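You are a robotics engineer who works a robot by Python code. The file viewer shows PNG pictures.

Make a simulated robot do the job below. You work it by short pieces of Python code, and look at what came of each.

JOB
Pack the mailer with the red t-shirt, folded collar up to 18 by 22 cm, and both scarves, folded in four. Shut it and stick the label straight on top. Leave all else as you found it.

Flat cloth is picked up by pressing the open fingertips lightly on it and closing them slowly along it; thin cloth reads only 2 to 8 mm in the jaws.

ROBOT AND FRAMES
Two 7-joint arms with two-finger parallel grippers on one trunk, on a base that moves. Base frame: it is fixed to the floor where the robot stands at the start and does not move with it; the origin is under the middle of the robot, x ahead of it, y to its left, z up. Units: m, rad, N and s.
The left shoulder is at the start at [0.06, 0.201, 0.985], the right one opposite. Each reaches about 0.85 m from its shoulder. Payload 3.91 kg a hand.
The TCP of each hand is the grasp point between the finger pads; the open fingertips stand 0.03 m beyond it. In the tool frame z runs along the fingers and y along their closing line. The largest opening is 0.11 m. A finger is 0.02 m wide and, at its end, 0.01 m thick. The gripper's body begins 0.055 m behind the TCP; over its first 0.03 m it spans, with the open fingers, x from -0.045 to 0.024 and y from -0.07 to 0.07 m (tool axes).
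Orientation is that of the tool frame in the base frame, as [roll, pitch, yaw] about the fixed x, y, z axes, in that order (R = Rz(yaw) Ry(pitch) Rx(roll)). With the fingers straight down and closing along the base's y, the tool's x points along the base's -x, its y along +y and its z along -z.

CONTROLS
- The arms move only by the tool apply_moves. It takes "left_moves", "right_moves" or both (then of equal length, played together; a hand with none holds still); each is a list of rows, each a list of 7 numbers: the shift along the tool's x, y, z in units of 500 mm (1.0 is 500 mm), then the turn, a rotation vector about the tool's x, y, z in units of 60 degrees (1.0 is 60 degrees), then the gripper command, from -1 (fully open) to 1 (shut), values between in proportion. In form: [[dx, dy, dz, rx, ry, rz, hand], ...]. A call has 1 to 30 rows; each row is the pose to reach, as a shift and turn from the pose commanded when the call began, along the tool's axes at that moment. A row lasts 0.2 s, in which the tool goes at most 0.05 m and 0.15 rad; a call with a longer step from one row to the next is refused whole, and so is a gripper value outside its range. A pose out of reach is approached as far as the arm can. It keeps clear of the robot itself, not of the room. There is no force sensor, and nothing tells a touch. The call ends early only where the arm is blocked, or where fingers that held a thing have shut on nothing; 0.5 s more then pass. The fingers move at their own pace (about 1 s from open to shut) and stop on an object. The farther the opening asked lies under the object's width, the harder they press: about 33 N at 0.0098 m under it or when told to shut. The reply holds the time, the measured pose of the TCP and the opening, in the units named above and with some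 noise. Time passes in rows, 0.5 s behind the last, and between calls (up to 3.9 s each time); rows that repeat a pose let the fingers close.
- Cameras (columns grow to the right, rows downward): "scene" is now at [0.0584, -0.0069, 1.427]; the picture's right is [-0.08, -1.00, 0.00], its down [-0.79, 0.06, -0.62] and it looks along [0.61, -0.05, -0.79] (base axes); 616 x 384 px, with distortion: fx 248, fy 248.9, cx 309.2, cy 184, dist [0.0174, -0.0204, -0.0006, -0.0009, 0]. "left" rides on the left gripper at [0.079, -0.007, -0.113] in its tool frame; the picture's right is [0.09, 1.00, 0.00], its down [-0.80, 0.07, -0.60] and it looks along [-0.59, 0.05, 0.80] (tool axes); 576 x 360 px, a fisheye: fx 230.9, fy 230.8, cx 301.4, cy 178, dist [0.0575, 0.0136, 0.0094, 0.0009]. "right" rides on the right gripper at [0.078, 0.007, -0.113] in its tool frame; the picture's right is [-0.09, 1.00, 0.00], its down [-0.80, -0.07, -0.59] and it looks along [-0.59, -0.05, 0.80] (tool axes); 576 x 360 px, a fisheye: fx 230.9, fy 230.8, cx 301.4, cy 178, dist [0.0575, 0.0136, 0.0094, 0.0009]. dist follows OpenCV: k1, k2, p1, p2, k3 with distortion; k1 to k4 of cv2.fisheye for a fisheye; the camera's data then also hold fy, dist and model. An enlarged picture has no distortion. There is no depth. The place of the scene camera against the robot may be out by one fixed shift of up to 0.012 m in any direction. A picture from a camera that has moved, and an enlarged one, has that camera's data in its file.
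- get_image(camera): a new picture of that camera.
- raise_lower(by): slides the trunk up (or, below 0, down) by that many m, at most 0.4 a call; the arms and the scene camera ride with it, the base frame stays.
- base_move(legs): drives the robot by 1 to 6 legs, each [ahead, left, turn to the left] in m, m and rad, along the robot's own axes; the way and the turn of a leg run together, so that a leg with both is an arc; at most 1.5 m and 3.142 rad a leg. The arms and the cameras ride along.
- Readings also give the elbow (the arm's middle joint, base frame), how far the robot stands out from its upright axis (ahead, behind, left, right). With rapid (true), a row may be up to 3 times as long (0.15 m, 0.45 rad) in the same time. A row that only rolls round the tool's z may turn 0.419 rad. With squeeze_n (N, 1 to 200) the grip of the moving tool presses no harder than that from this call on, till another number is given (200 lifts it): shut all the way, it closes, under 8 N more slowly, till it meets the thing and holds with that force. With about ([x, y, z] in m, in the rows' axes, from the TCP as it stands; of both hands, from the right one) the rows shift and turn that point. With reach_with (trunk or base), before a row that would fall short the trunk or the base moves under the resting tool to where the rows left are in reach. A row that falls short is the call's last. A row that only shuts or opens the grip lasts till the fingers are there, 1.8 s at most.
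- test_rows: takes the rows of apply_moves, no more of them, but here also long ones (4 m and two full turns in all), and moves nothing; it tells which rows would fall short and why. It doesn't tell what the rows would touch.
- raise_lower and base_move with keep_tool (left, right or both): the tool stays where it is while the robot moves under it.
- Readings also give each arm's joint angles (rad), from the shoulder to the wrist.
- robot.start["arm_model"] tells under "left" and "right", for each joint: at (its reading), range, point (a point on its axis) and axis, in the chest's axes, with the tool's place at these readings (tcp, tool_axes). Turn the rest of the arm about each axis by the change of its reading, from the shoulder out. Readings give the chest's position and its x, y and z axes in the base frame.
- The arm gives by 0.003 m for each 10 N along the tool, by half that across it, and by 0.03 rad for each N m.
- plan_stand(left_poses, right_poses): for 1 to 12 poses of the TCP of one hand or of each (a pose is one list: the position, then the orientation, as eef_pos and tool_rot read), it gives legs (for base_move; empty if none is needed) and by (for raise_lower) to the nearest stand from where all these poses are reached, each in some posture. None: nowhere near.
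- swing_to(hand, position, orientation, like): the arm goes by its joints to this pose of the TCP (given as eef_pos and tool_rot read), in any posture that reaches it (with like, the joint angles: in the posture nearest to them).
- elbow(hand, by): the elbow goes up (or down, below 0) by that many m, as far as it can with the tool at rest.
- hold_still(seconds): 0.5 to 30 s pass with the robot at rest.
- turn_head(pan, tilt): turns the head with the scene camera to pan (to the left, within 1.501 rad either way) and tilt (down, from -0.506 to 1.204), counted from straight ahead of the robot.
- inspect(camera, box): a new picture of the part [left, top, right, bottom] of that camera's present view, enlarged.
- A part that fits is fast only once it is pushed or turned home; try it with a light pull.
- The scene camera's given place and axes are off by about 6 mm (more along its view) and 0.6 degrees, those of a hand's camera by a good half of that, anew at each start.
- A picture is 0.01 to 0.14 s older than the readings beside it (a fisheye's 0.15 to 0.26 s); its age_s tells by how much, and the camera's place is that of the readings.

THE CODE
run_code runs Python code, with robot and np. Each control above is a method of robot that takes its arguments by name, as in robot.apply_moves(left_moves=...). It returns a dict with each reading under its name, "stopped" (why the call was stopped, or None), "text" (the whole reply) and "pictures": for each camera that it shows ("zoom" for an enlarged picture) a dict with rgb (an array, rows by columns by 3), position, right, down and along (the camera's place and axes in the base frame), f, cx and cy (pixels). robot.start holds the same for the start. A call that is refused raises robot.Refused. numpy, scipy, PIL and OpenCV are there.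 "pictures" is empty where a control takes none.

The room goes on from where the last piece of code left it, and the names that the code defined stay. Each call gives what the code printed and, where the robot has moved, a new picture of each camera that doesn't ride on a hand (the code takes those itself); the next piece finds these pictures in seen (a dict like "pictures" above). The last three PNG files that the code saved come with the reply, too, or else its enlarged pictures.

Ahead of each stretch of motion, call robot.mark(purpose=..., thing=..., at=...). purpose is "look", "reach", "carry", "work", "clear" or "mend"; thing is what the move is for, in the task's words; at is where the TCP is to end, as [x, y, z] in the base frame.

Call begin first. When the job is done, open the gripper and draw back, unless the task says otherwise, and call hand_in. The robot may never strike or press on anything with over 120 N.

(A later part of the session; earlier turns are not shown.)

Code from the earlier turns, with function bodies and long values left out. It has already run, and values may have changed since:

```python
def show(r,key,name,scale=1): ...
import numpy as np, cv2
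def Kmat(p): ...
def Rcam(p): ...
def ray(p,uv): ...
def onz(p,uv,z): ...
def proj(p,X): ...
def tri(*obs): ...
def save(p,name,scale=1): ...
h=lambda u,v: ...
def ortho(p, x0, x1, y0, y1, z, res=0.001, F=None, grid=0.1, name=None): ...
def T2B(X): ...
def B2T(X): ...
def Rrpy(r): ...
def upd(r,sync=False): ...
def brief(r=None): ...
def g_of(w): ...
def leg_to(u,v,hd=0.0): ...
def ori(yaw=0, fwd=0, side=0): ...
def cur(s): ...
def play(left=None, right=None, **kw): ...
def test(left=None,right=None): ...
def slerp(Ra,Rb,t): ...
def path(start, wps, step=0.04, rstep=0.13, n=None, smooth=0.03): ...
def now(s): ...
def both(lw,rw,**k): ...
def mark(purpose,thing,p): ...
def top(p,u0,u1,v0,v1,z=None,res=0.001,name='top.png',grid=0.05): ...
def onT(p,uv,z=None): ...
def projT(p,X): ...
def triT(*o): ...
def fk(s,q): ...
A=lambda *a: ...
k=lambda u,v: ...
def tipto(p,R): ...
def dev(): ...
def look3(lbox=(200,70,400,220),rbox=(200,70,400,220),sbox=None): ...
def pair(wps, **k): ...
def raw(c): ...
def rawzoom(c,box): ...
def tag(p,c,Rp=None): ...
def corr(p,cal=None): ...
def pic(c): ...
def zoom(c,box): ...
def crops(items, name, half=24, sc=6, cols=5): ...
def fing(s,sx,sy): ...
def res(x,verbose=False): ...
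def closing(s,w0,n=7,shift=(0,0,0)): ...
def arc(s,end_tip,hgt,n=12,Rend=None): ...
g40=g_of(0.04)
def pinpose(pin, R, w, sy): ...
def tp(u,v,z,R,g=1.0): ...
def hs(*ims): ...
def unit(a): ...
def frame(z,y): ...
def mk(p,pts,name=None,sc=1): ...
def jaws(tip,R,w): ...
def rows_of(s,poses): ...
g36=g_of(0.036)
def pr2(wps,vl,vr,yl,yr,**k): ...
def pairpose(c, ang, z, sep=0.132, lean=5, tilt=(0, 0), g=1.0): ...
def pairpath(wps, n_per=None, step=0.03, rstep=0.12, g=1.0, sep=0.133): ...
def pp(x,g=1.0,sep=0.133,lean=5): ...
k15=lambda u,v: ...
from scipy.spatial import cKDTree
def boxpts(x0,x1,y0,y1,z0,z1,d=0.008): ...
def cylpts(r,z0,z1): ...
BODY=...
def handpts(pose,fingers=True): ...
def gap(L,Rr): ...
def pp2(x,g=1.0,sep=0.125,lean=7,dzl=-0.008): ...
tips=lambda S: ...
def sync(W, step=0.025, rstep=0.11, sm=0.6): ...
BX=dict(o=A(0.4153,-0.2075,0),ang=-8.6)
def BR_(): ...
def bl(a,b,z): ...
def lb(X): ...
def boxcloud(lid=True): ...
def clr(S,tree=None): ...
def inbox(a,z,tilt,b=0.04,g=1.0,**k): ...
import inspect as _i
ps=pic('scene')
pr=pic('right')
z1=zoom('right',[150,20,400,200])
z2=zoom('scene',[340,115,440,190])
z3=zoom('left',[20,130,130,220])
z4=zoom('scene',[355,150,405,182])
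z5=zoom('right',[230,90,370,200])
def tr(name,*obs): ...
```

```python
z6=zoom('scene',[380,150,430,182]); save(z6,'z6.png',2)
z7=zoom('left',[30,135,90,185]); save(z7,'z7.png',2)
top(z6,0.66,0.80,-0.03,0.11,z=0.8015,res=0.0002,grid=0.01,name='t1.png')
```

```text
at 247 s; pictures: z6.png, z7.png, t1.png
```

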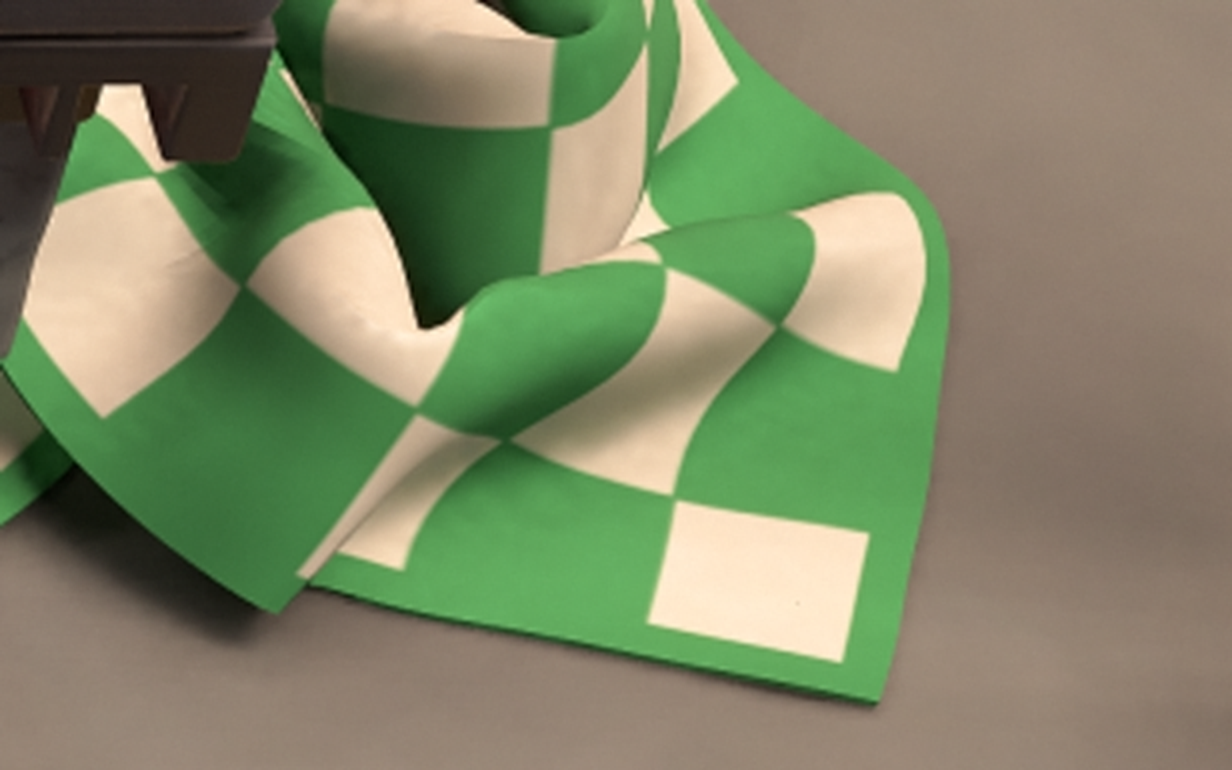

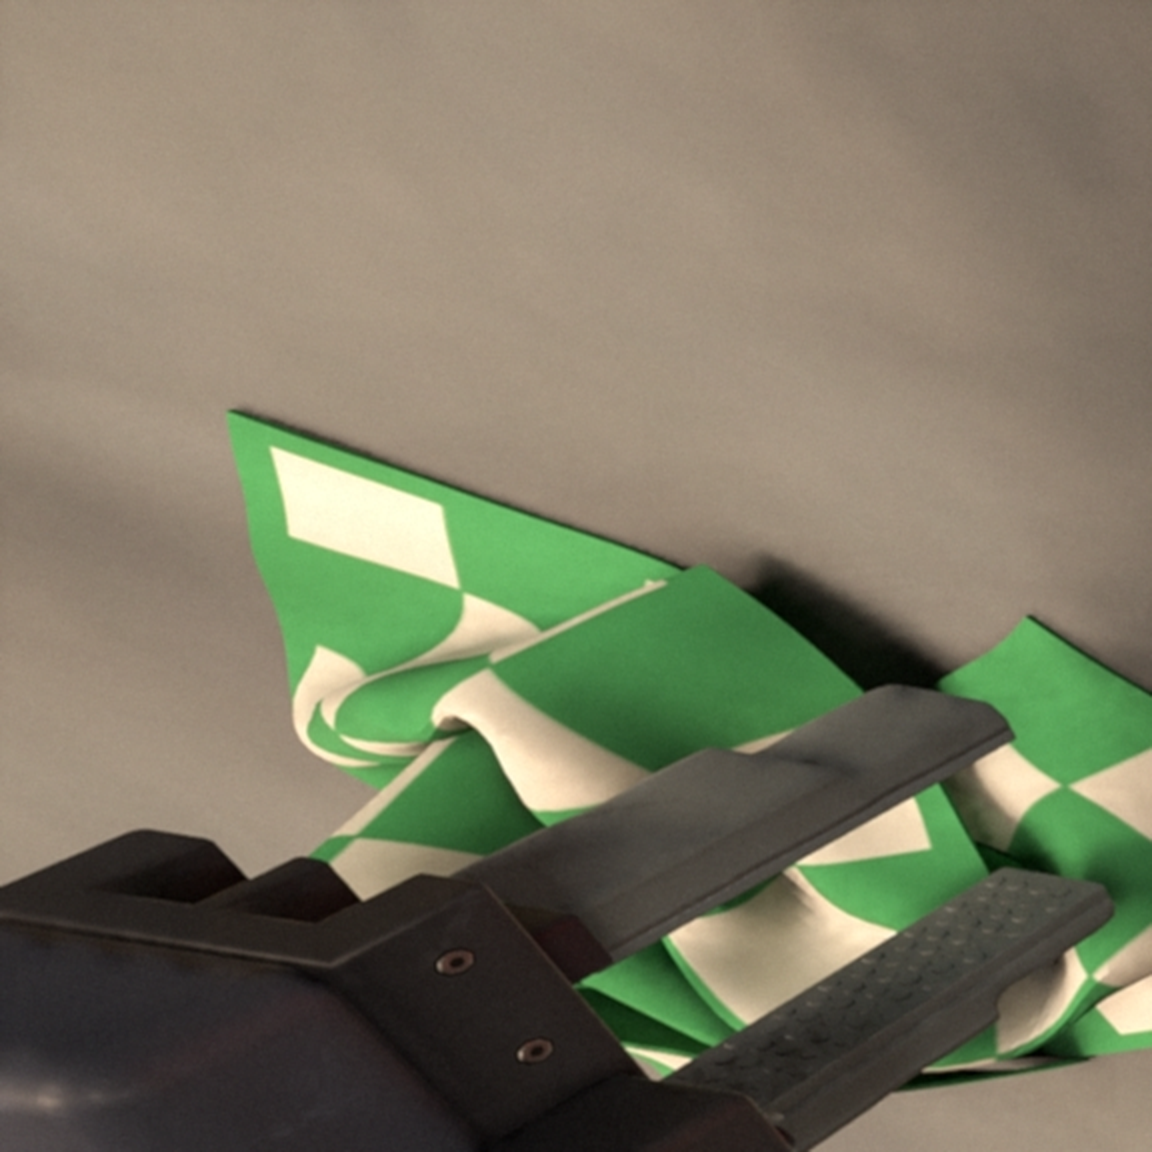

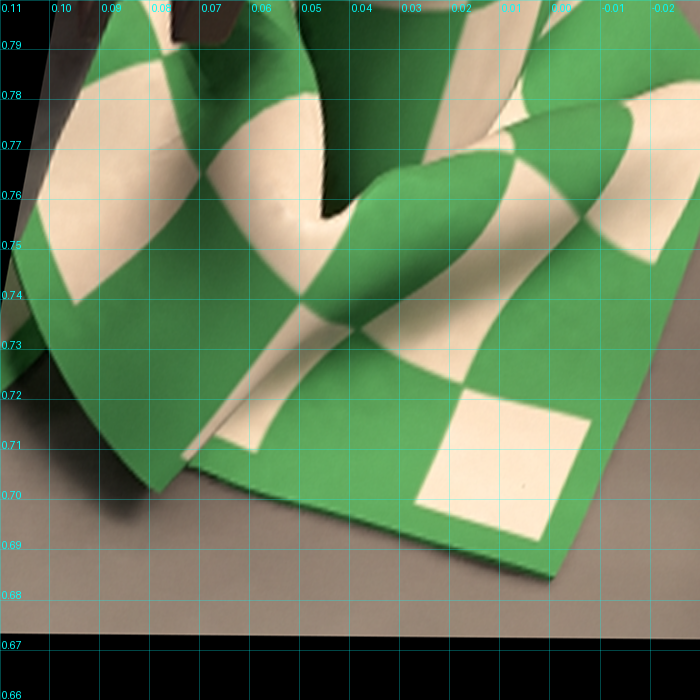

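```python
tr('Wtip',(z6,(878,704)),(z7,(229,410)))
tr('w1',(z6,(843,661)),(z7,(270,446)))
tr('w2',(z6,(648,623)),(z7,(442,505)))
tr('w3',(z6,(675,497)),(z7,(461,590)))
tr('w4',(z6,(869,533)),(z7,(289,535)))
ef=unit(A(0.33,0.945,0)); es=A(ef[1],-ef[0],0)
th=np.radians(22); RW=frame(es*np.sin(th)+A(0,0,-np.cos(th)),ef); print(RW.round(2))
c=A(0.684,-0.0015,0)+0.027*ef+0.017*es; print(c)
Rm=slerp(ori(90),RW,0.5)
wps=[tp(0.70,0.115,0.868,slerp(ori(90),RW,0.35),g36),tp(0.685,0.06,0.865,slerp(ori(90),RW,0.8),g36),tp(c[0]-0.006,c[1]+0.003,0.83,RW,g36),tp(c[0],c[1],0.812,RW,g36)]
S=path(now('right'),wps,step=0.03,rstep=0.14); print(len(S)); print(clr(S)); print(clr([tp(c[0],c[1],0.80,RW,g36)]))
t=test(None,S); print(t['text'][:600])
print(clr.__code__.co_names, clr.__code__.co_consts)
```

```text
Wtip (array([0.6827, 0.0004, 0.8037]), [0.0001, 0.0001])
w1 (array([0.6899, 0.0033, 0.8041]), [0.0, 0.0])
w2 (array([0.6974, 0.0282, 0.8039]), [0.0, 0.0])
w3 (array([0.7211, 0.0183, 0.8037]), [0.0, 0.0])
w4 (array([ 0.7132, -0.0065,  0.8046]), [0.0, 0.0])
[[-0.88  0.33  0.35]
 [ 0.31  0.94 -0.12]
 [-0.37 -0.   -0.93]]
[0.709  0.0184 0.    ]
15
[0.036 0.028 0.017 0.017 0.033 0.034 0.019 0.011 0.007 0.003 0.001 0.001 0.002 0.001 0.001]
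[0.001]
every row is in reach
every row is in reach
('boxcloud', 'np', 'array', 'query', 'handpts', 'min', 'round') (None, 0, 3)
at 247 s; pictures: scene
```

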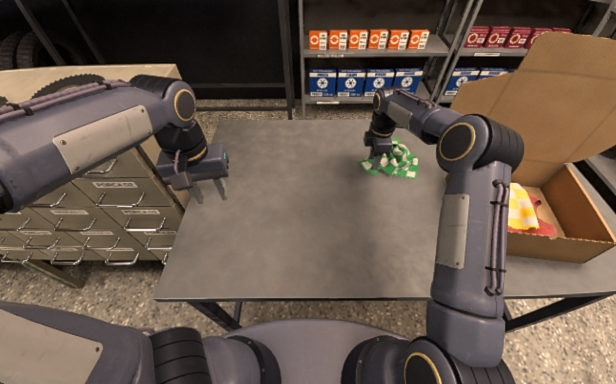

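```python
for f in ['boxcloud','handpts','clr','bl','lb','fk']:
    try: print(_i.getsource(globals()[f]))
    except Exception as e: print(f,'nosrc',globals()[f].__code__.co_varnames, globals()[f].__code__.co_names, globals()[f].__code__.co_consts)
T_=boxcloud(); 
D=T_.data if hasattr(T_,'data') else T_
print(type(T_),np.array(D).shape)
p,R,g=tp(c[0],c[1],0.80,RW,g36)
try:
    H=handpts(p,R)
except Exception as e:
    print(e); H=handpts((p,R,g))
d,i=T_.query(H); k=np.argsort(d)[:5]; print(np.c_[H[k],np.array(D)[i[k]],d[k]].round(3), ((H[k]-p)@R).round(3))
```

```text
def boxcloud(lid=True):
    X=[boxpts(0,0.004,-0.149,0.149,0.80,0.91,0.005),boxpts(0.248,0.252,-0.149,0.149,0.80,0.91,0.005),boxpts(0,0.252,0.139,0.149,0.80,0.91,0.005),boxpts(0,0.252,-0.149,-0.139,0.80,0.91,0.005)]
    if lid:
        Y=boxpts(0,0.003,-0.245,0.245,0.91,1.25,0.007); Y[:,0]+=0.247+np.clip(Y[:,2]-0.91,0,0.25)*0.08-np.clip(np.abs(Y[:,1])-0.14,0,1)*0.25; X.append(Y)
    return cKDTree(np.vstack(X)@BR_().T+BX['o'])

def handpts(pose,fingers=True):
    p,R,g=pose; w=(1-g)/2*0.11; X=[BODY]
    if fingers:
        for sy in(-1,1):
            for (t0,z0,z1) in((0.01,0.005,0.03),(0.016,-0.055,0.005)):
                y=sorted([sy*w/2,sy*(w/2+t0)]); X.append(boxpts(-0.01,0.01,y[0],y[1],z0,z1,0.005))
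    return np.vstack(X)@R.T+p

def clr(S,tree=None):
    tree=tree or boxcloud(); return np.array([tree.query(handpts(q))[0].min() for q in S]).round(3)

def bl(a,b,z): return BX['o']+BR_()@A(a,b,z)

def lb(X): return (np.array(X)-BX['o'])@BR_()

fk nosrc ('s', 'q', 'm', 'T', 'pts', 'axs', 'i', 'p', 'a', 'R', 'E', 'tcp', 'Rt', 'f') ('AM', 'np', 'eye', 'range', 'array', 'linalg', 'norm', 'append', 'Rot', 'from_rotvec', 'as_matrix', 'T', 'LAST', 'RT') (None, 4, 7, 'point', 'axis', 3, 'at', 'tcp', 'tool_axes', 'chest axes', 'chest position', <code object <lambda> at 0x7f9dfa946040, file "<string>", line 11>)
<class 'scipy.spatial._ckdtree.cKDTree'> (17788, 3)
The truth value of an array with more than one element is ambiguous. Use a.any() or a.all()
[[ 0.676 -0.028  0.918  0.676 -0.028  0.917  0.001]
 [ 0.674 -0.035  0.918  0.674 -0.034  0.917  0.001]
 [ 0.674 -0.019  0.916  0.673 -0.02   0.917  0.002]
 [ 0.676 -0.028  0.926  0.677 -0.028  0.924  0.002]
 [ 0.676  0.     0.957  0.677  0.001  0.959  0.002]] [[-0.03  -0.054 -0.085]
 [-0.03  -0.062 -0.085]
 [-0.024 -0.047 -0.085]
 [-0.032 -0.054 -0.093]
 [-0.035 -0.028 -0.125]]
at 247 s; pictures: none, as the robot has not moved
```

```python
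def Wori(yaw,lean):
    y=A(-np.sin(np.radians(yaw)),np.cos(np.radians(yaw)),0); f=A(y[1],-y[0],0); th=np.radians(lean)
    return frame(f*np.sin(th)+A(0,0,-np.cos(th)),y)
for yaw in(-19,-30,-45,-64):
    print(yaw,[ (l,clr([tp(0.706,0.018,0.80,Wori(yaw,l),g36)])[0]) for l in(15,22,28,34,40)])
z8=zoom('scene',[430,20,616,200]); save(z8,'z8.png',2)
z9=zoom('left',[10,190,110,290]); save(z9,'z9.png',1)
```

```text
-19 [(15, np.float64(0.002)), (22, np.float64(0.001)), (28, np.float64(0.002)), (34, np.float64(0.002)), (40, np.float64(0.003))]
-30 [(15, np.float64(0.0)), (22, np.float64(0.001)), (28, np.float64(0.002)), (34, np.float64(0.002)), (40, np.float64(0.002))]
-45 [(15, np.float64(0.001)), (22, np.float64(0.001)), (28, np.float64(0.002)), (34, np.float64(0.005)), (40, np.float64(0.008))]
-64 [(15, np.float64(0.002)), (22, np.float64(0.001)), (28, np.float64(0.006)), (34, np.float64(0.01)), (40, np.float64(0.02))]
at 247 s; pictures: z8.png, z9.png
```

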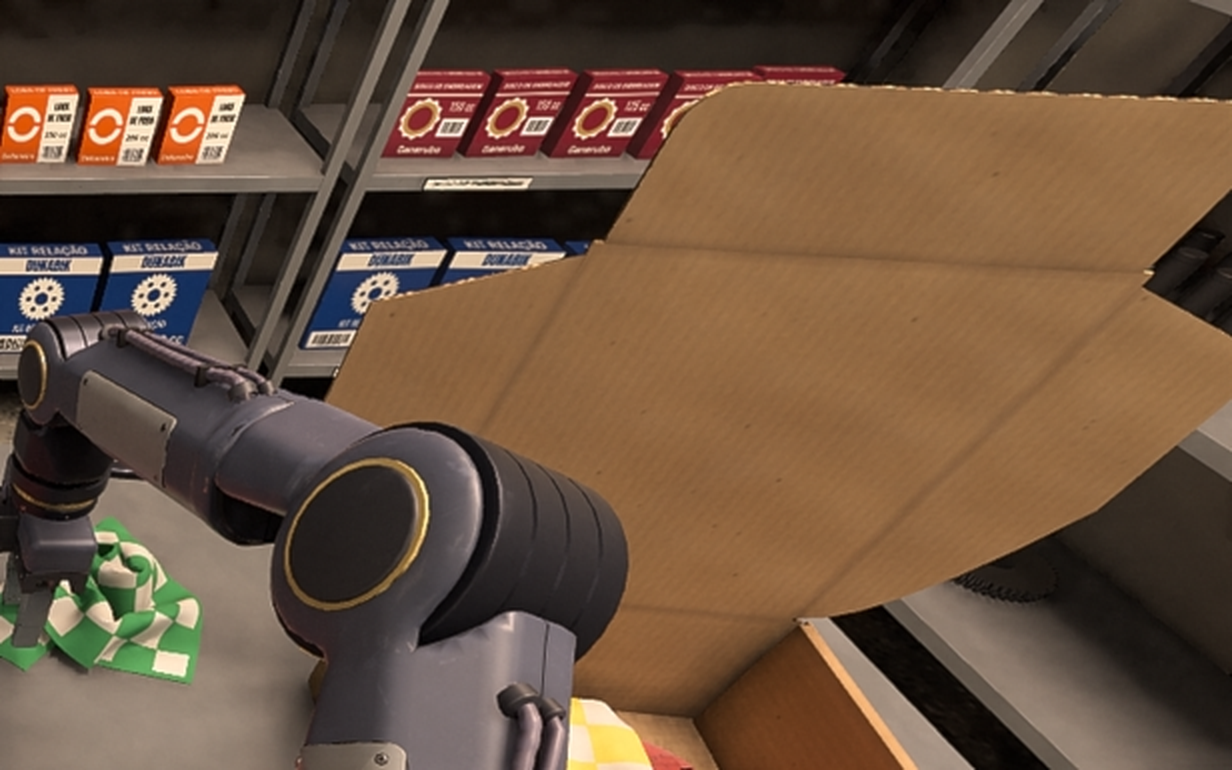

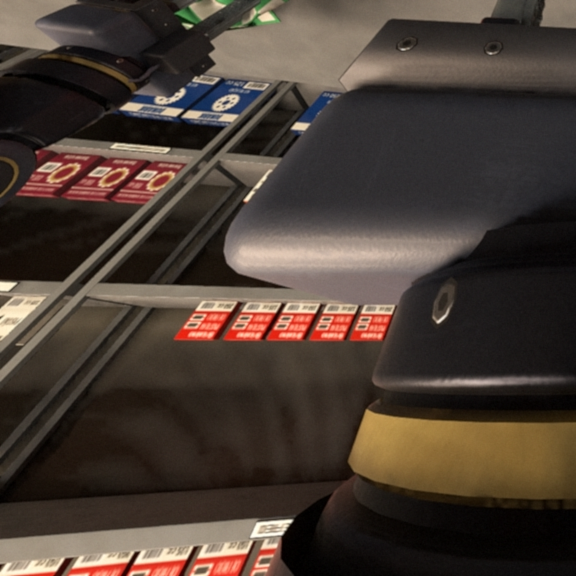

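```python
def ray(p,uv):
    a=onT(p,uv,0.8); b=onT(p,uv,1.1); return np.array(b,float),unit(np.array(a,float)-np.array(b,float))
def onlid(p,uv,a0=0.252,sl=0.09):
    o,d=ray(p,uv); o=lb(o); d=d@BR_(); t=(a0+sl*(o[2]-0.91)-o[0])/(d[0]-sl*d[2]); return (o+t*d).round(3)
for n,uv in dict(hingeR=(808,619),w1=(870,608),w2=(950,580),w3=(1020,549),w4=(1097,511),w5=(1232,396),wtop=(1145,287),creaseR=(1152,272),creaseL=(595,241),Lwtop=(585,254),Lwc=(373,301),Lw2=(326,400),flapTop=(740,84),flapL=(606,238),flapL2=(680,115)).items():
    print(n,onlid(z8,h(*uv)))
```

```text
Traceback (most recent call last):
  File "code102", line 3, in ray
    a=onT(p,uv,0.8); b=onT(p,uv,1.1); return np.array(b,float),unit(np.array(a,float)-np.array(b,float))
  File "code102", line 3, in ray
    a=onT(p,uv,0.8); b=onT(p,uv,1.1); return np.array(b,float),unit(np.array(a,float)-np.array(b,float))
  File "code102", line 3, in ray
    a=onT(p,uv,0.8); b=onT(p,uv,1.1); return np.array(b,float),unit(np.array(a,float)-np.array(b,float))
RecursionError: maximum recursion depth exceeded
at 247 s; pictures: none, as the robot has not moved
```

```python
import dis
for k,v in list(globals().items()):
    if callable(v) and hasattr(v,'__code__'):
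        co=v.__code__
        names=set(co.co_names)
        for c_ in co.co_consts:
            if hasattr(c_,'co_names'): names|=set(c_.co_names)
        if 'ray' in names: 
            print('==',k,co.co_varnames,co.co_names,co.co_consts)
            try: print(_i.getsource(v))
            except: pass
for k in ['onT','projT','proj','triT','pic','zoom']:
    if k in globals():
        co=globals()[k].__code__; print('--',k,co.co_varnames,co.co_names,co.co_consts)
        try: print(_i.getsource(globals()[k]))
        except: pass
print({k:(v if k!='rgb' else v.shape) for k,v in z8.items()}); print({k:(v if k!='rgb' else v.shape) for k,v in pr.items()}); print({k:(v if k!='rgb' else v.shape) for k,v in ps.items()})
```

```text
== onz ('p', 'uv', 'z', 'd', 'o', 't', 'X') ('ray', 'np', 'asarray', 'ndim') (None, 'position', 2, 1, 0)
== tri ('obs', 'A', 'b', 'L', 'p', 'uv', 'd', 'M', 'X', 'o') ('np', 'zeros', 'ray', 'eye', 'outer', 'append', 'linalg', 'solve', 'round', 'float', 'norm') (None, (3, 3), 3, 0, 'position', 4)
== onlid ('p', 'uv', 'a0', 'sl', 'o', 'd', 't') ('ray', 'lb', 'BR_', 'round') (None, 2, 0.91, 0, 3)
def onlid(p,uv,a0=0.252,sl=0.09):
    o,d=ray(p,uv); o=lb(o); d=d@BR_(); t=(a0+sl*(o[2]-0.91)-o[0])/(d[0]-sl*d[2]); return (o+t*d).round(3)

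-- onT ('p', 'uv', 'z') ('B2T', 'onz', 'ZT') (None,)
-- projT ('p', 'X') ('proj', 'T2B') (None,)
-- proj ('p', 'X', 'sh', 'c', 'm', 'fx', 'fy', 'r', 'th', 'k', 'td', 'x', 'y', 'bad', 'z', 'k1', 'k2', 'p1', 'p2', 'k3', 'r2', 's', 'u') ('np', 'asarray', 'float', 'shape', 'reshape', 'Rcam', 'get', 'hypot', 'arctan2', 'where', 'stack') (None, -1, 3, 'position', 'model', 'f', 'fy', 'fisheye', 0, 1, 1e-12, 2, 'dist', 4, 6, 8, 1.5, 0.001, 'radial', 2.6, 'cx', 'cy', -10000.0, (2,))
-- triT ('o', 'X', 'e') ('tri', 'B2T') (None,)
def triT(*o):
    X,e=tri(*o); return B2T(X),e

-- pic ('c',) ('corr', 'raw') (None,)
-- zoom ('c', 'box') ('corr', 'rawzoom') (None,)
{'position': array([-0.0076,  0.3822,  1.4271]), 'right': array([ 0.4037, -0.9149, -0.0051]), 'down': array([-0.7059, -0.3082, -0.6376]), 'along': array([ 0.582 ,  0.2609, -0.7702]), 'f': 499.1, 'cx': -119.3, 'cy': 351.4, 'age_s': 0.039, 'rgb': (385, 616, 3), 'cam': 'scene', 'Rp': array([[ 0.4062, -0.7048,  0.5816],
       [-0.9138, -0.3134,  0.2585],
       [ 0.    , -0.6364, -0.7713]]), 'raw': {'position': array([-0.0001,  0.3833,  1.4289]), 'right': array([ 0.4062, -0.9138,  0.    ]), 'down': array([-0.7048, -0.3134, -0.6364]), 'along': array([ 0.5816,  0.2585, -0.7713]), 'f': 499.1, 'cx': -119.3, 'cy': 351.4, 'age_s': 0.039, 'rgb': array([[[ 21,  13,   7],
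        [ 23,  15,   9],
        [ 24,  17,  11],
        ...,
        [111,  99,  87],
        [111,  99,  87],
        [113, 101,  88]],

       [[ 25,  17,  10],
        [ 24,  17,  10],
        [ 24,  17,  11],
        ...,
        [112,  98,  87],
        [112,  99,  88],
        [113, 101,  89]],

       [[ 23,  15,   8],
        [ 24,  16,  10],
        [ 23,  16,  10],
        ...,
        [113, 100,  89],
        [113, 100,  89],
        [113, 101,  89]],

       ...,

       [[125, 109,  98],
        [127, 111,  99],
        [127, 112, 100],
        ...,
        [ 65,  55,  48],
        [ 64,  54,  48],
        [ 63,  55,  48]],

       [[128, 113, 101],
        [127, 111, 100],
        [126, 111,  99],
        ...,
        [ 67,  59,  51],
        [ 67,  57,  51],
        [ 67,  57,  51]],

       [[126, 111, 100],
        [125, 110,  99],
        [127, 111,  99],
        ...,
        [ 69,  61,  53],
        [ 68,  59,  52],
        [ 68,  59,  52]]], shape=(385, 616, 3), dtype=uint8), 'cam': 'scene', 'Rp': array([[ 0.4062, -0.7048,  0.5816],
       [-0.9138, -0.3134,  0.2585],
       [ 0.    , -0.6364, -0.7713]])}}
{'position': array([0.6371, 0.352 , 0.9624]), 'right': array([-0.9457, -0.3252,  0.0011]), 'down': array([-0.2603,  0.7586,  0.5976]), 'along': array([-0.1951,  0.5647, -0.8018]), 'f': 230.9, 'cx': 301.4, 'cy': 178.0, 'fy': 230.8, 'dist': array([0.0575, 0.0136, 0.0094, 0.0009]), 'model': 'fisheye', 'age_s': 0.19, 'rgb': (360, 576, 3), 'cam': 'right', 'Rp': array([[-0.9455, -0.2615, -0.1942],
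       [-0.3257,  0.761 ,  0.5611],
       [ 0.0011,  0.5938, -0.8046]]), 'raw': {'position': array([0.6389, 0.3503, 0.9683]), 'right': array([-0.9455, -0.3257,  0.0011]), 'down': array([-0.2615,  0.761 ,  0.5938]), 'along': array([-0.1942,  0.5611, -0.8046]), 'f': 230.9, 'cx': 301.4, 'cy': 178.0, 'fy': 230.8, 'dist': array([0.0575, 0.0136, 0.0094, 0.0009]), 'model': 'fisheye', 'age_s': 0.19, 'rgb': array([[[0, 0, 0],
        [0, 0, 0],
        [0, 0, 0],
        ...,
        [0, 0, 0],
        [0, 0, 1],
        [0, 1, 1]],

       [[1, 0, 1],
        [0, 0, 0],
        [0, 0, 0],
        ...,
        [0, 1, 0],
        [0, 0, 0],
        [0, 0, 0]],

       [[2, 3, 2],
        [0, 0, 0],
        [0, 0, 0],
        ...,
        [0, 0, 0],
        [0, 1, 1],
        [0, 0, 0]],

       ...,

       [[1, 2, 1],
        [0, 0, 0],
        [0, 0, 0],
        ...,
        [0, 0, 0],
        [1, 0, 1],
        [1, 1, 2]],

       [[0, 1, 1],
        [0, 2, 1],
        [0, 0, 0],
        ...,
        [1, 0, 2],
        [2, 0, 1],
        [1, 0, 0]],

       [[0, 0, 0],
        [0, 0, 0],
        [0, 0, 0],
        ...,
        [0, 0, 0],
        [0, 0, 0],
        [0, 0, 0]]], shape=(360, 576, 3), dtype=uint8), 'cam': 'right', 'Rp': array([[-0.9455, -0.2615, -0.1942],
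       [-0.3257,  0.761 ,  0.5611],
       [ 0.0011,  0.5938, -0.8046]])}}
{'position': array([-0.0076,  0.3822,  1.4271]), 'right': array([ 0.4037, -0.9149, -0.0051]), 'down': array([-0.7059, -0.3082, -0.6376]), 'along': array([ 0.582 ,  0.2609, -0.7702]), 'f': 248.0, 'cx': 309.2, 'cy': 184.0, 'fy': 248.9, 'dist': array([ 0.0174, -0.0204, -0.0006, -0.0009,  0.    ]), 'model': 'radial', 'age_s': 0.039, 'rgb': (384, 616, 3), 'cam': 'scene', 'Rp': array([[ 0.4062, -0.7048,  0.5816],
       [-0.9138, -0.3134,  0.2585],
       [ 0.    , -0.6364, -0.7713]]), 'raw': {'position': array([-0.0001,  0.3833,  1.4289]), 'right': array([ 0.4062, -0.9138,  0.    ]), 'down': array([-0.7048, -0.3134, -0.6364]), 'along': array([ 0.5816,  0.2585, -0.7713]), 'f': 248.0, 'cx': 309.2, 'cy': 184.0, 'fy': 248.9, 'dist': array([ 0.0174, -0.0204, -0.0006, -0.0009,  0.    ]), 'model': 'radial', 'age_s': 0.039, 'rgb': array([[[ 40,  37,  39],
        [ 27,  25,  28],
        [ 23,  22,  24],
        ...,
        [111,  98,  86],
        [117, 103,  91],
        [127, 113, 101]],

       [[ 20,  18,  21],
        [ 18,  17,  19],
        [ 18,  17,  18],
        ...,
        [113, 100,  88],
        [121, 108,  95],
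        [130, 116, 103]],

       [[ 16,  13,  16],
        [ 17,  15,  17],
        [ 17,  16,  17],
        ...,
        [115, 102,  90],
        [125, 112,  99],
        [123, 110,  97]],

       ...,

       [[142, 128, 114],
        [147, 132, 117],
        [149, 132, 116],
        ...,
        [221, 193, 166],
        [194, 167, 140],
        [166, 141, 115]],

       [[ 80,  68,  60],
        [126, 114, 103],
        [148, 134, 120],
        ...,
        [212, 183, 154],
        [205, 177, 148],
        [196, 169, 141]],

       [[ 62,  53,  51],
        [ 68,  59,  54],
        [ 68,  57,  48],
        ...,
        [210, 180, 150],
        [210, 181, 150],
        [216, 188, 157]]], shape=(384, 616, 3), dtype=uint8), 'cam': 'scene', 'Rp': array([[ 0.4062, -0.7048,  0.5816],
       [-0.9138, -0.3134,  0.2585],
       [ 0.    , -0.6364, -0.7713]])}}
at 247 s; pictures: none, as the robot has not moved
```

```python
import cv2
def ray(p,uv):
    uv=np.asarray(uv,float).reshape(-1,2); fx=p['f']; fy=p.get('fy',fx); m=p.get('model')
    K=np.array([[fx,0,p['cx']],[0,fy,p['cy']],[0,0,1.]])
    if m=='fisheye':
        x=(uv[:,0]-p['cx'])/fx; y=(uv[:,1]-p['cy'])/fy; td=np.hypot(x,y); th=td.copy(); k=p['dist']
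        for _ in range(30):
            f=th*(1+k[0]*th**2+k[1]*th**4+k[2]*th**6+k[3]*th**8)-td; df=1+3*k[0]*th**2+5*k[1]*th**4+7*k[2]*th**6+9*k[3]*th**8; th=th-f/df
        s=np.sin(th)/np.maximum(td,1e-12); d=np.c_[x*s,y*s,np.cos(th)]
    elif m=='radial':
        q=cv2.undistortPoints(uv.reshape(-1,1,2),K,np.asarray(p['dist'],float)).reshape(-1,2); d=np.c_[q,np.ones(len(q))]
    else:
        d=np.c_[(uv[:,0]-p['cx'])/fx,(uv[:,1]-p['cy'])/fy,np.ones(len(uv))]
    d=d@np.stack([p['right'],p['down'],p['along']],1).T
    return d/np.linalg.norm(d,axis=1,keepdims=True)
tr('Wtip (0.6827,0.0004,0.8037)',(z6,(878,704)),(z7,(229,410)))
for p_ in(pr,ps,z6):
    X=onT(p_,(200,100),0.8); print(X,projT(p_,X))
def rayT(p,uv):
    o=B2T(p['position']); return o,unit(B2T(p['position']+ray(p,uv)[0])-o)
def onlid(p,uv,a0=0.252,sl=0.09):
    o,d=rayT(p,uv); o=lb(o); d=d@BR_(); t=(a0+sl*(o[2]-0.91)-o[0])/(d[0]-sl*d[2]); return (o+t*d).round(3)
for n,uv in dict(hingeR=(808,619),w1=(870,608),w2=(950,580),w3=(1020,549),w4=(1097,511),w5=(1232,396),wtop=(1145,287),creaseR=(1152,272),creaseL=(595,241),Lwtop=(585,254),Lwc=(373,301),Lw2=(326,400),flapTop=(740,84),flapL=(606,238),flapL2=(680,115)).items():
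    print(n,onlid(z8,h(*uv)))
```

```text
Wtip (0.6827,0.0004,0.8037) (array([0.6827, 0.0004, 0.8037]), [0.0001, 0.0001])
[0.8052 0.1026 0.8   ] [199.9508  99.9603]
[1.1661 0.8467 0.8   ] [199.9862  99.923 ]
[0.7844 0.0416 0.8   ] [200.2538  99.6985]
hingeR [ 0.253 -0.146  0.916]
w1 [ 0.254 -0.176  0.93 ]
w2 [ 0.256 -0.205  0.958]
w3 [ 0.259 -0.224  0.986]
w4 [ 0.262 -0.242  1.017]
w5 [ 0.269 -0.244  1.095]
wtop [ 0.274 -0.15   1.151]
creaseR [ 0.274 -0.147  1.159]
creaseL [0.274 0.131 1.158]
Lwtop [0.274 0.133 1.15 ]
Lwc [0.271 0.233 1.116]
Lw2 [0.265 0.235 1.052]
flapTop [0.281 0.107 1.236]
flapL [0.274 0.127 1.16 ]
flapL2 [0.28  0.126 1.221]
at 247 s; pictures: none, as the robot has not moved
```

```python
from matplotlib.path import Path as _MP
```

```text
Traceback (most recent call last):
  File "code105", line 2, in <module>
    from matplotlib.path import Path as _MP
ModuleNotFoundError: No module named 'matplotlib'
at 247 s; pictures: none, as the robot has not moved
```

```python
OUT=np.array([(0.146,0.91),(0.176,0.928),(0.205,0.956),(0.224,0.984),(0.243,1.015),(0.244,1.118),(0.146,1.152),(0.14,1.24)])
OUTP=np.vstack([OUT,OUT[::-1]*[-1,1]]).astype(np.float32)
_g=np.array([(b,z) for b in np.arange(-0.245,0.246,0.004) for z in np.arange(0.91,1.245,0.004) if cv2.pointPolygonTest(OUTP,(float(b),float(z)),False)>=0])
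def boxcloud(lid=True):
    X=[boxpts(0,0.004,-0.149,0.149,0.80,0.91,0.005),boxpts(0.248,0.252,-0.149,0.149,0.80,0.91,0.005),boxpts(0,0.252,0.139,0.149,0.80,0.91,0.005),boxpts(0,0.252,-0.149,-0.139,0.80,0.91,0.005)]
    if lid:
        X.append(np.c_[0.248+0.09*(_g[:,1]-0.91)-np.clip(np.abs(_g[:,0])-0.146,0,1)*0.08,_g])
    return cKDTree(np.vstack(X)@BR_().T+BX['o'])
for yaw in(-19,-30,-45,-64):
    print(yaw,[ (l,float(clr([tp(0.706,0.018,0.80,Wori(yaw,l),g36)])[0])) for l in(15,22,28,34,40)])
print(BODY.min(0),BODY.max(0))
for z0 in np.arange(-0.30,-0.05,0.02):
    m=(BODY[:,2]>=z0)&(BODY[:,2]<z0+0.02)
    if m.any(): print(round(z0,2),BODY[m].min(0)[:2].round(3),BODY[m].max(0)[:2].round(3))
```

```text
-19 [(15, 0.001), (22, 0.02), (28, 0.031), (34, 0.042), (40, 0.051)]
-30 [(15, 0.003), (22, 0.025), (28, 0.039), (34, 0.051), (40, 0.06)]
-45 [(15, 0.008), (22, 0.029), (28, 0.046), (34, 0.059), (40, 0.071)]
-64 [(15, 0.01), (22, 0.034), (28, 0.055), (34, 0.068), (40, 0.079)]
[-0.065 -0.07  -0.255] [ 0.1    0.07  -0.055]
-0.26 [-0.065 -0.065] [0.065 0.065]
-0.24 [-0.065 -0.065] [0.065 0.065]
-0.22 [-0.065 -0.065] [0.065 0.065]
-0.2 [-0.065 -0.065] [0.065 0.065]
-0.18 [-0.065 -0.065] [0.065 0.065]
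-0.16 [-0.045 -0.045] [0.1   0.045]
-0.14 [-0.045 -0.045] [0.1   0.045]
-0.12 [-0.06 -0.07] [0.1  0.07]
-0.1 [-0.06 -0.07] [0.1  0.07]
-0.08 [-0.06 -0.07] [0.024 0.07 ]
-0.06 [-0.045 -0.07 ] [0.024 0.07 ]
at 247 s; pictures: none, as the robot has not moved
```

```python
RW=Wori(-22,24); ef=RW[:,1].copy(); es=A(ef[1],-ef[0],0)
c=A(0.6835,-0.001,0)+0.028*ef+0.018*es; print(c)
R0=ori(90)
wps=[tp(0.705,0.135,0.865,slerp(R0,RW,0.35),g36),tp(0.68,0.07,0.865,slerp(R0,RW,0.8),g36),tp(c[0]-0.008,c[1]+0.004,0.835,RW,g36),tp(c[0],c[1],0.815,RW,g36)]
S=path(now('right'),wps,step=0.03,rstep=0.14); cc=clr(S); print(len(S),cc)
if cc.min()>0.018:
    mark('reach','green scarf, white corner',A(c[0],c[1],0.83))
    play(None,S); brief(); dev()
    pr=pic('right'); z1=zoom('right',[200,60,400,220]); save(z1,'z1.png',2)
    top(z1,0.66,0.78,-0.03,0.09,z=0.802,res=0.0002,grid=0.01,name='t1.png')
```

```text
[ 0.7107  0.0182 -0.    ]
15 [0.045 0.037 0.035 0.051 0.065 0.052 0.046 0.046 0.042 0.035 0.028 0.022 0.018 0.018 0.017]
at 247 s; pictures: none, as the robot has not moved
```

```python
RW=Wori(-23,27); ef=RW[:,1].copy(); es=A(ef[1],-ef[0],0)
c=A(0.6835,-0.001,0)+0.028*ef+0.018*es; print(c)
wps=[tp(0.705,0.135,0.865,slerp(R0,RW,0.35),g36),tp(0.68,0.07,0.865,slerp(R0,RW,0.8),g36),tp(c[0]-0.008,c[1]+0.004,0.835,RW,g36),tp(c[0],c[1],0.815,RW,g36)]
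S=path(now('right'),wps,step=0.03,rstep=0.14); cc=clr(S); print(len(S),cc)
if cc.min()>0.018:
    mark('reach','green scarf, white corner',A(c[0],c[1],0.83))
    play(None,S); brief(); dev()
    pr=pic('right'); z1=zoom('right',[200,60,400,220]); save(z1,'z1.png',2)
    top(z1,0.66,0.78,-0.03,0.09,z=0.802,res=0.0002,grid=0.01,name='t1.png')
```

```text
[0.711  0.0177 0.    ]
16 [0.045 0.038 0.034 0.047 0.066 0.056 0.049 0.049 0.048 0.042 0.037 0.029 0.027 0.022 0.024 0.023]
t 250.8 stopped None
left T [0.4704 0.5604 1.0205] w 0.0398 z [ 0.   -0.01 -1.  ] y [-0.17  0.98 -0.01] elb [0.18 0.64 1.31] q [-0.99  0.12 -0.82  1.84 -0.27  1.29  0.42]
right T [0.6983 0.0225 0.8417] w 0.037 z [ 0.42 -0.17 -0.89] y [0.39 0.92 0.  ] elb [0.38 0.1  1.23] q [-0.19  0.75 -0.52  1.54 -0.24  0.39  0.4 ]
base T [0.0961 0.3517] head -0.003 chest z 0.9845
left meas-cmd mm [0.4 0.4 0.5] tip z 0.9905 w 0.0398
right meas-cmd mm [-0.2 -0.5 -0. ] tip z 0.815 w 0.037
at 251 s; pictures: scene, z1.png, t1.png
```

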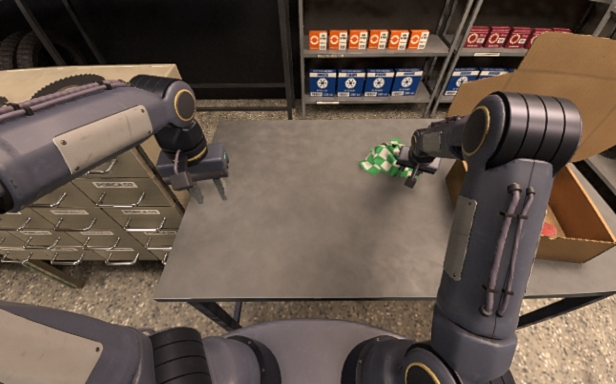

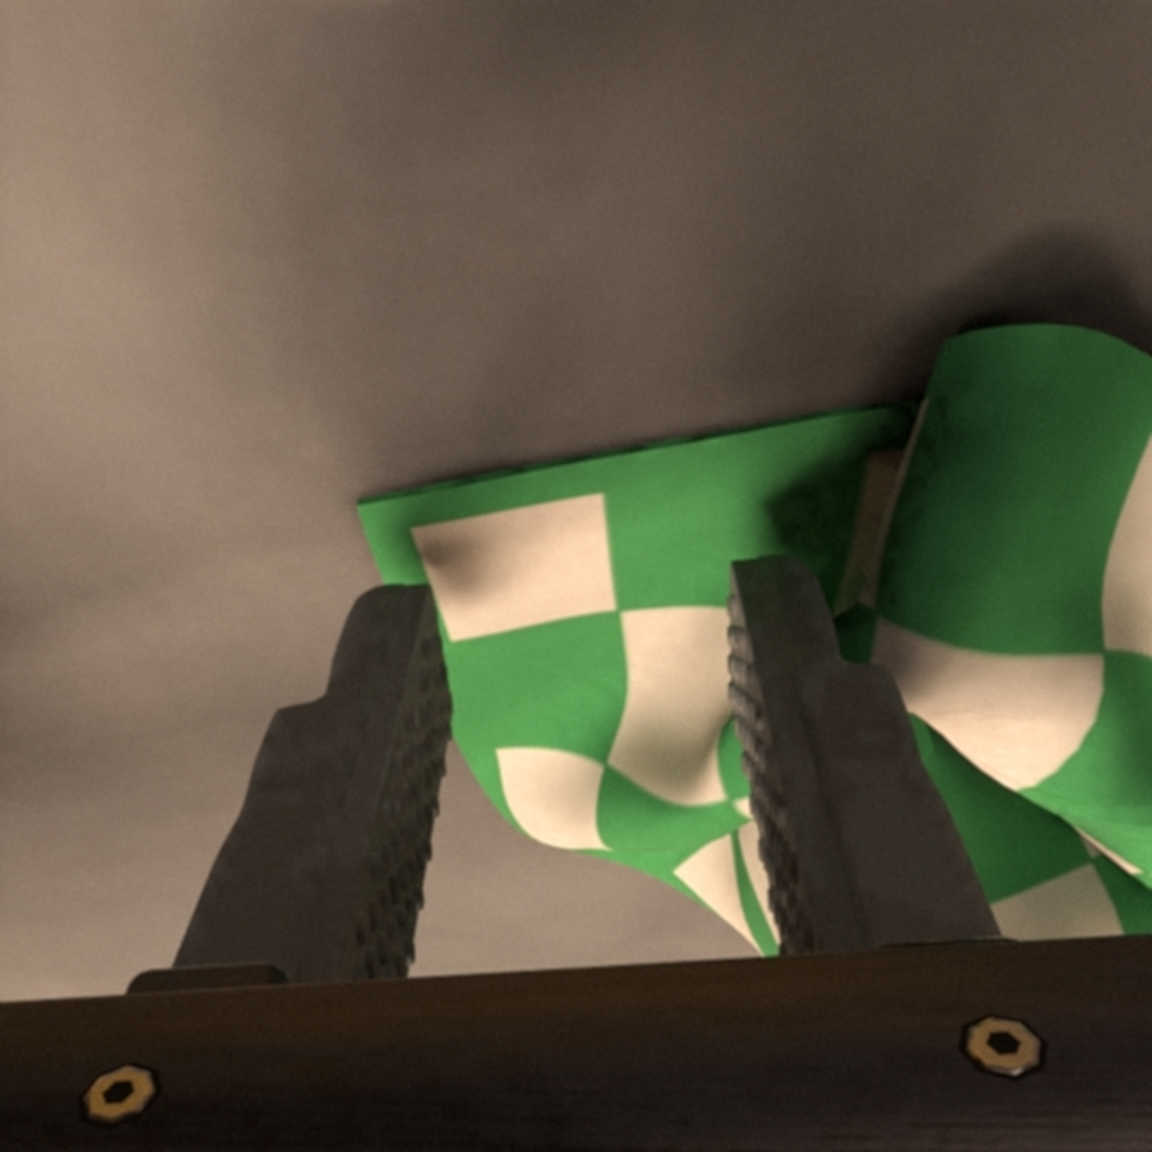

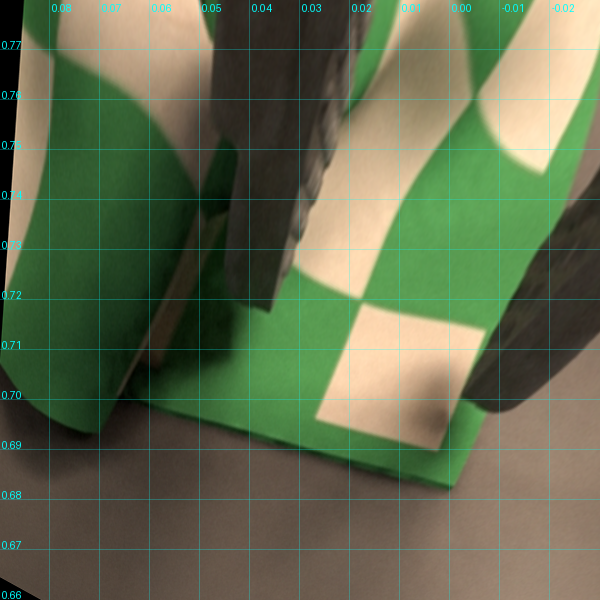

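```python
c2=c-0.003*es
mark('reach','green scarf, white corner',tipto(A(c2[0],c2[1],0.8025),RW))
play(None,[tp(c2[0],c2[1],0.807,RW,g36),tp(c2[0],c2[1],0.8025,RW,g36)]); dev()
```

```text
left meas-cmd mm [0.4 0.6 0.3] tip z 0.9903 w 0.0398
right meas-cmd mm [ 0.7 -0.4  3.4] tip z 0.8059 w 0.0358
at 252 s; pictures: scene
```

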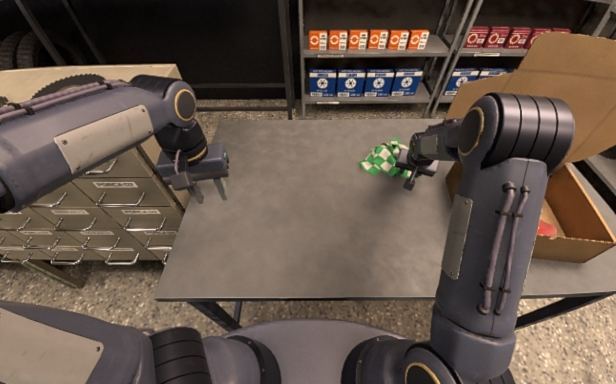

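```python
play(None,closing('right',0.036,7)); dev()
z1=zoom('right',[220,80,380,200]); save(z1,'z1.png',1.5)
z2=zoom('left',[20,130,130,220]); save(z2,'z2.png',1.5)
```

```text
left meas-cmd mm [0.4 0.6 0.4] tip z 0.9904 w 0.0398
right meas-cmd mm [ 0.5 -0.4  3.5] tip z 0.806 w 0.0022
at 265 s; pictures: scene, z1.png, z2.png
```

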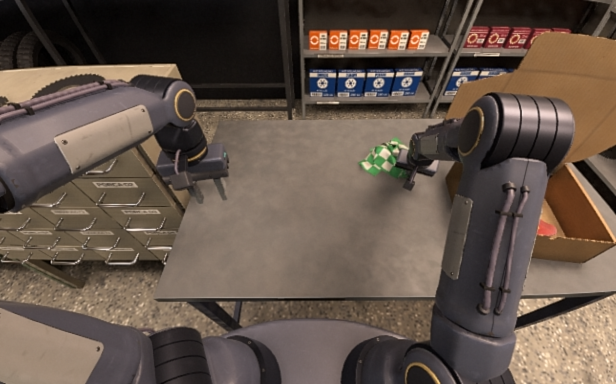

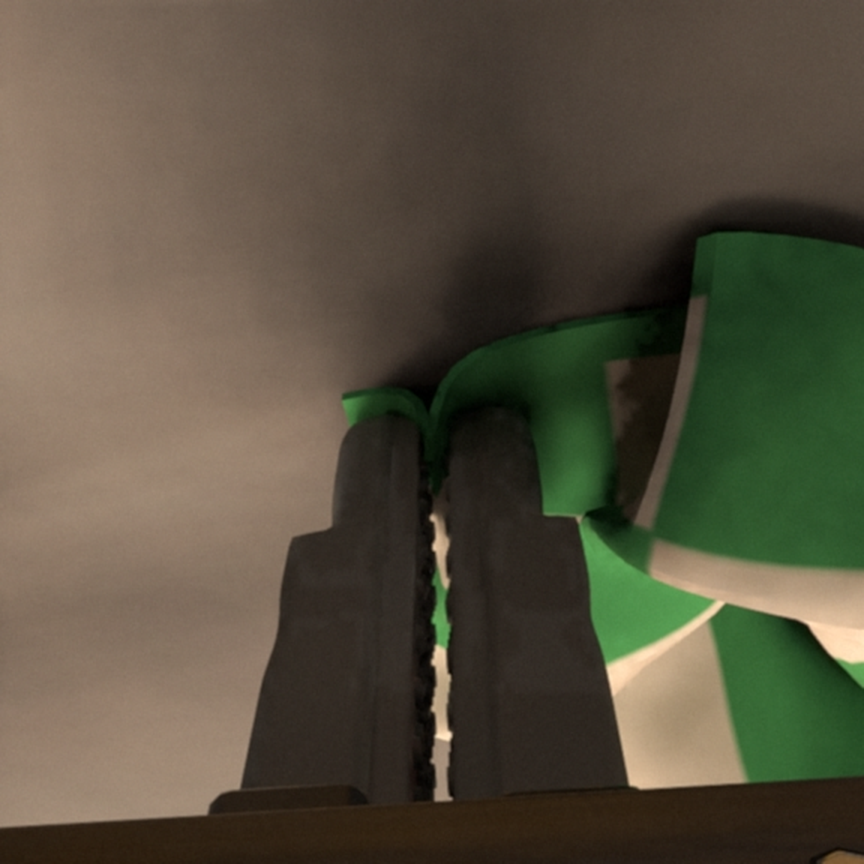

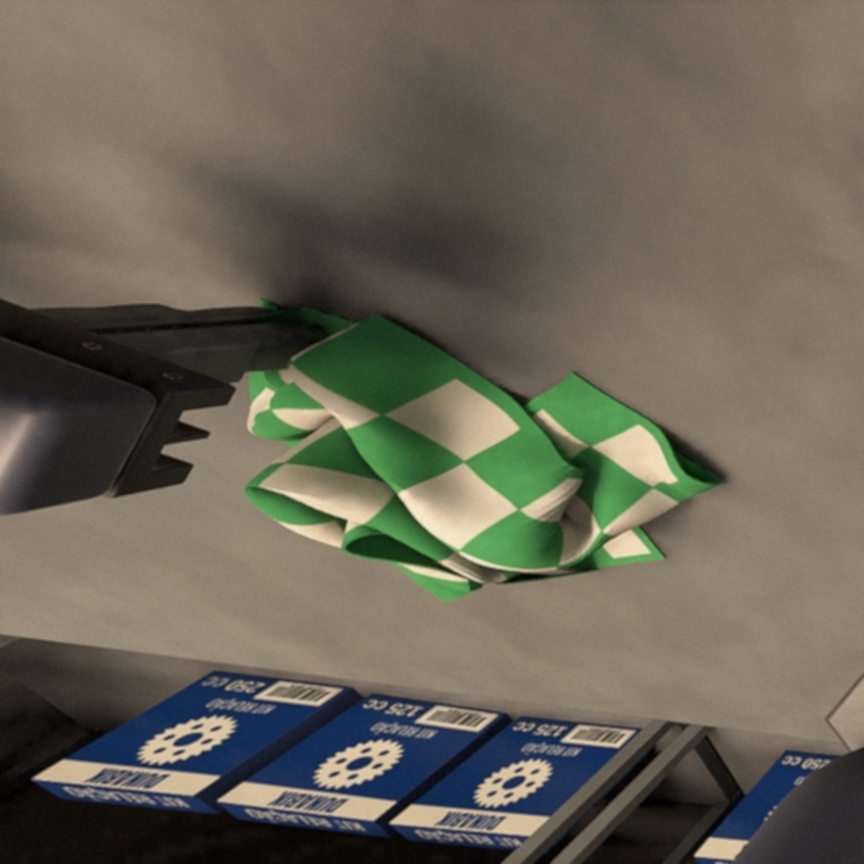

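```python
R9=ori(90)
rw=[tp(0.695,0.03,0.85,RW),tp(0.655,0.09,0.93,slerp(RW,R9,0.15)),tp(0.60,0.17,1.03,slerp(RW,R9,0.45)),tp(0.54,0.22,1.13,slerp(RW,R9,0.8)),tp(0.50,0.24,1.21,R9)]
RL=ori(90,0,-50); print(RL.round(2))
lw=[tp(0.48,0.52,0.98,slerp(ori(10),RL,0.5),g40),tp(0.50,0.42,0.96,RL,g40)]
L,R_=both(lw,rw,step=0.028,rstep=0.13)
print(len(L),clr(R_).min(),min(gap(a,b) for a,b in zip(L,R_)) if False else '')
t=test(L,R_); print(t['text'][:300])
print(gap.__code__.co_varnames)
```

```text
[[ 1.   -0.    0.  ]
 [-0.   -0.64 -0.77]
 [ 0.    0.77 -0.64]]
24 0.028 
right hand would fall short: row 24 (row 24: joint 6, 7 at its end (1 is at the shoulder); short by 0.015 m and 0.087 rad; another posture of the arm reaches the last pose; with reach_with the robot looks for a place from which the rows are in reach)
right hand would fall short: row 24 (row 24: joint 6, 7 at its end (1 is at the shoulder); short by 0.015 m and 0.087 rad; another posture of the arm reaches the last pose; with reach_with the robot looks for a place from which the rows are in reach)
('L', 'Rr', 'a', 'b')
at 265 s; pictures: scene
```

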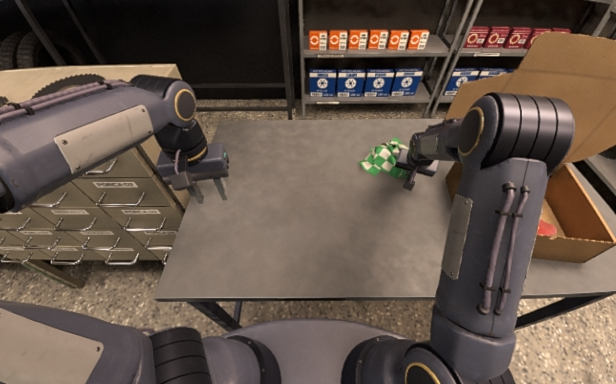

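```python
import types
def _names(co):
    s=set(co.co_names)
    for c_ in co.co_consts:
        if isinstance(c_,types.CodeType): s|=_names(c_)
    return s
used={}
for k,v in list(globals().items()):
    if isinstance(v,types.FunctionType) and v.__globals__ is globals():
        for n in _names(v.__code__):
            if n in globals() and not callable(globals()[n]) and not isinstance(globals()[n],types.ModuleType): used.setdefault(n,[]).append(k)
for n,v in used.items(): print(n,v[:6])
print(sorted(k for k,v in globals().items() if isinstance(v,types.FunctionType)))
dis.dis(ori)
```

```text
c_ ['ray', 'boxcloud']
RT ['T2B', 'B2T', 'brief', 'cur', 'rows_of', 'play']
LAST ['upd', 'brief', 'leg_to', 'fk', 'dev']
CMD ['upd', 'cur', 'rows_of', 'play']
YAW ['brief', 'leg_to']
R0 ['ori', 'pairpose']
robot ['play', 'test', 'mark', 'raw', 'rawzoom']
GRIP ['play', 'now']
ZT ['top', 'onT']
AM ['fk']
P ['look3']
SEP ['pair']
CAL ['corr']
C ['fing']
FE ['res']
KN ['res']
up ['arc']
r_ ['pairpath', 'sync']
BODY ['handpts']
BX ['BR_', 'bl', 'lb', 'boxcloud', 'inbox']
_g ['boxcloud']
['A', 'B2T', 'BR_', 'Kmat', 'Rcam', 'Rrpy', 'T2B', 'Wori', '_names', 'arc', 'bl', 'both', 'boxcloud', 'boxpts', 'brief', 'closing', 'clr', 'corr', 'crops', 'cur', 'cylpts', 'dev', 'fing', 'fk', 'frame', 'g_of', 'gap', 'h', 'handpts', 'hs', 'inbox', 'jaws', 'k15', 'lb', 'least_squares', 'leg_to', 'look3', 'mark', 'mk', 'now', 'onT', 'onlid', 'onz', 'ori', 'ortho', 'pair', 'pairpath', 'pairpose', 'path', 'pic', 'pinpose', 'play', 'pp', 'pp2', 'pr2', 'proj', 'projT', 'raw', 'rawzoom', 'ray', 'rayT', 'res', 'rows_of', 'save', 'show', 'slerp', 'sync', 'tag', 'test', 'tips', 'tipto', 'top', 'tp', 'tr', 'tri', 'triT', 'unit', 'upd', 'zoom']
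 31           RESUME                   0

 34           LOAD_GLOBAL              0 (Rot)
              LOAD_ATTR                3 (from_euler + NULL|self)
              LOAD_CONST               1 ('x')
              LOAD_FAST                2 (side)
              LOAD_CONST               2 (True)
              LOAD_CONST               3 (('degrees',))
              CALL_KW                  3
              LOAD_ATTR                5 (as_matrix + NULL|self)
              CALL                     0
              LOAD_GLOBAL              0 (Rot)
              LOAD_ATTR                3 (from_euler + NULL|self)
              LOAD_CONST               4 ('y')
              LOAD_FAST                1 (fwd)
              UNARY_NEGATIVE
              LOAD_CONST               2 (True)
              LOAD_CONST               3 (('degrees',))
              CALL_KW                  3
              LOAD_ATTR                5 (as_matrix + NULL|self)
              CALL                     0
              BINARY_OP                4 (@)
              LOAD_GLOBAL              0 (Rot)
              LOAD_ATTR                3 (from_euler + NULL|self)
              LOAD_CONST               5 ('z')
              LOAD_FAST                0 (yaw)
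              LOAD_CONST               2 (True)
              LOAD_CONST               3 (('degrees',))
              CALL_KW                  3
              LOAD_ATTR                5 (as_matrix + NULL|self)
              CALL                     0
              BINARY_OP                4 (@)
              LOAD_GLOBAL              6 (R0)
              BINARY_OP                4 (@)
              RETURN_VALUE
at 265 s; pictures: none, as the robot has not moved
```

```python
R0=np.diag([-1.,1,-1])
print(ori(90).round(2), (cur('left')[1]-ori(10)).round(3).max())
R9=ori(90)
rw=[tp(0.695,0.03,0.85,RW),tp(0.655,0.09,0.93,slerp(RW,R9,0.15)),tp(0.60,0.17,1.03,slerp(RW,R9,0.45)),tp(0.54,0.22,1.13,slerp(RW,R9,0.8)),tp(0.50,0.24,1.21,R9)]
RL=ori(90,0,-50); print(RL.round(2))
lw=[tp(0.48,0.52,0.98,slerp(ori(10),RL,0.5),g40),tp(0.50,0.42,0.96,RL,g40)]
SL,SR=both(lw,rw,step=0.028,rstep=0.13)
print(len(SL),clr(SR).min(),gap(SL,SR))
t=test(SL,SR); print(t['text'][:300])
```

```text
[[-0. -1.  0.]
 [-1.  0.  0.]
 [ 0.  0. -1.]] 0.0
[[-0.   -1.    0.  ]
 [-0.64  0.   -0.77]
 [ 0.77 -0.   -0.64]]
20 0.028 [0.364 0.351 0.341 0.33  0.322 0.316 0.306 0.296 0.284 0.265 0.248 0.236 0.217 0.203 0.195 0.194 0.202 0.216 0.219 0.222]
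every row is in reach
every row is in reach
at 265 s; pictures: scene
```

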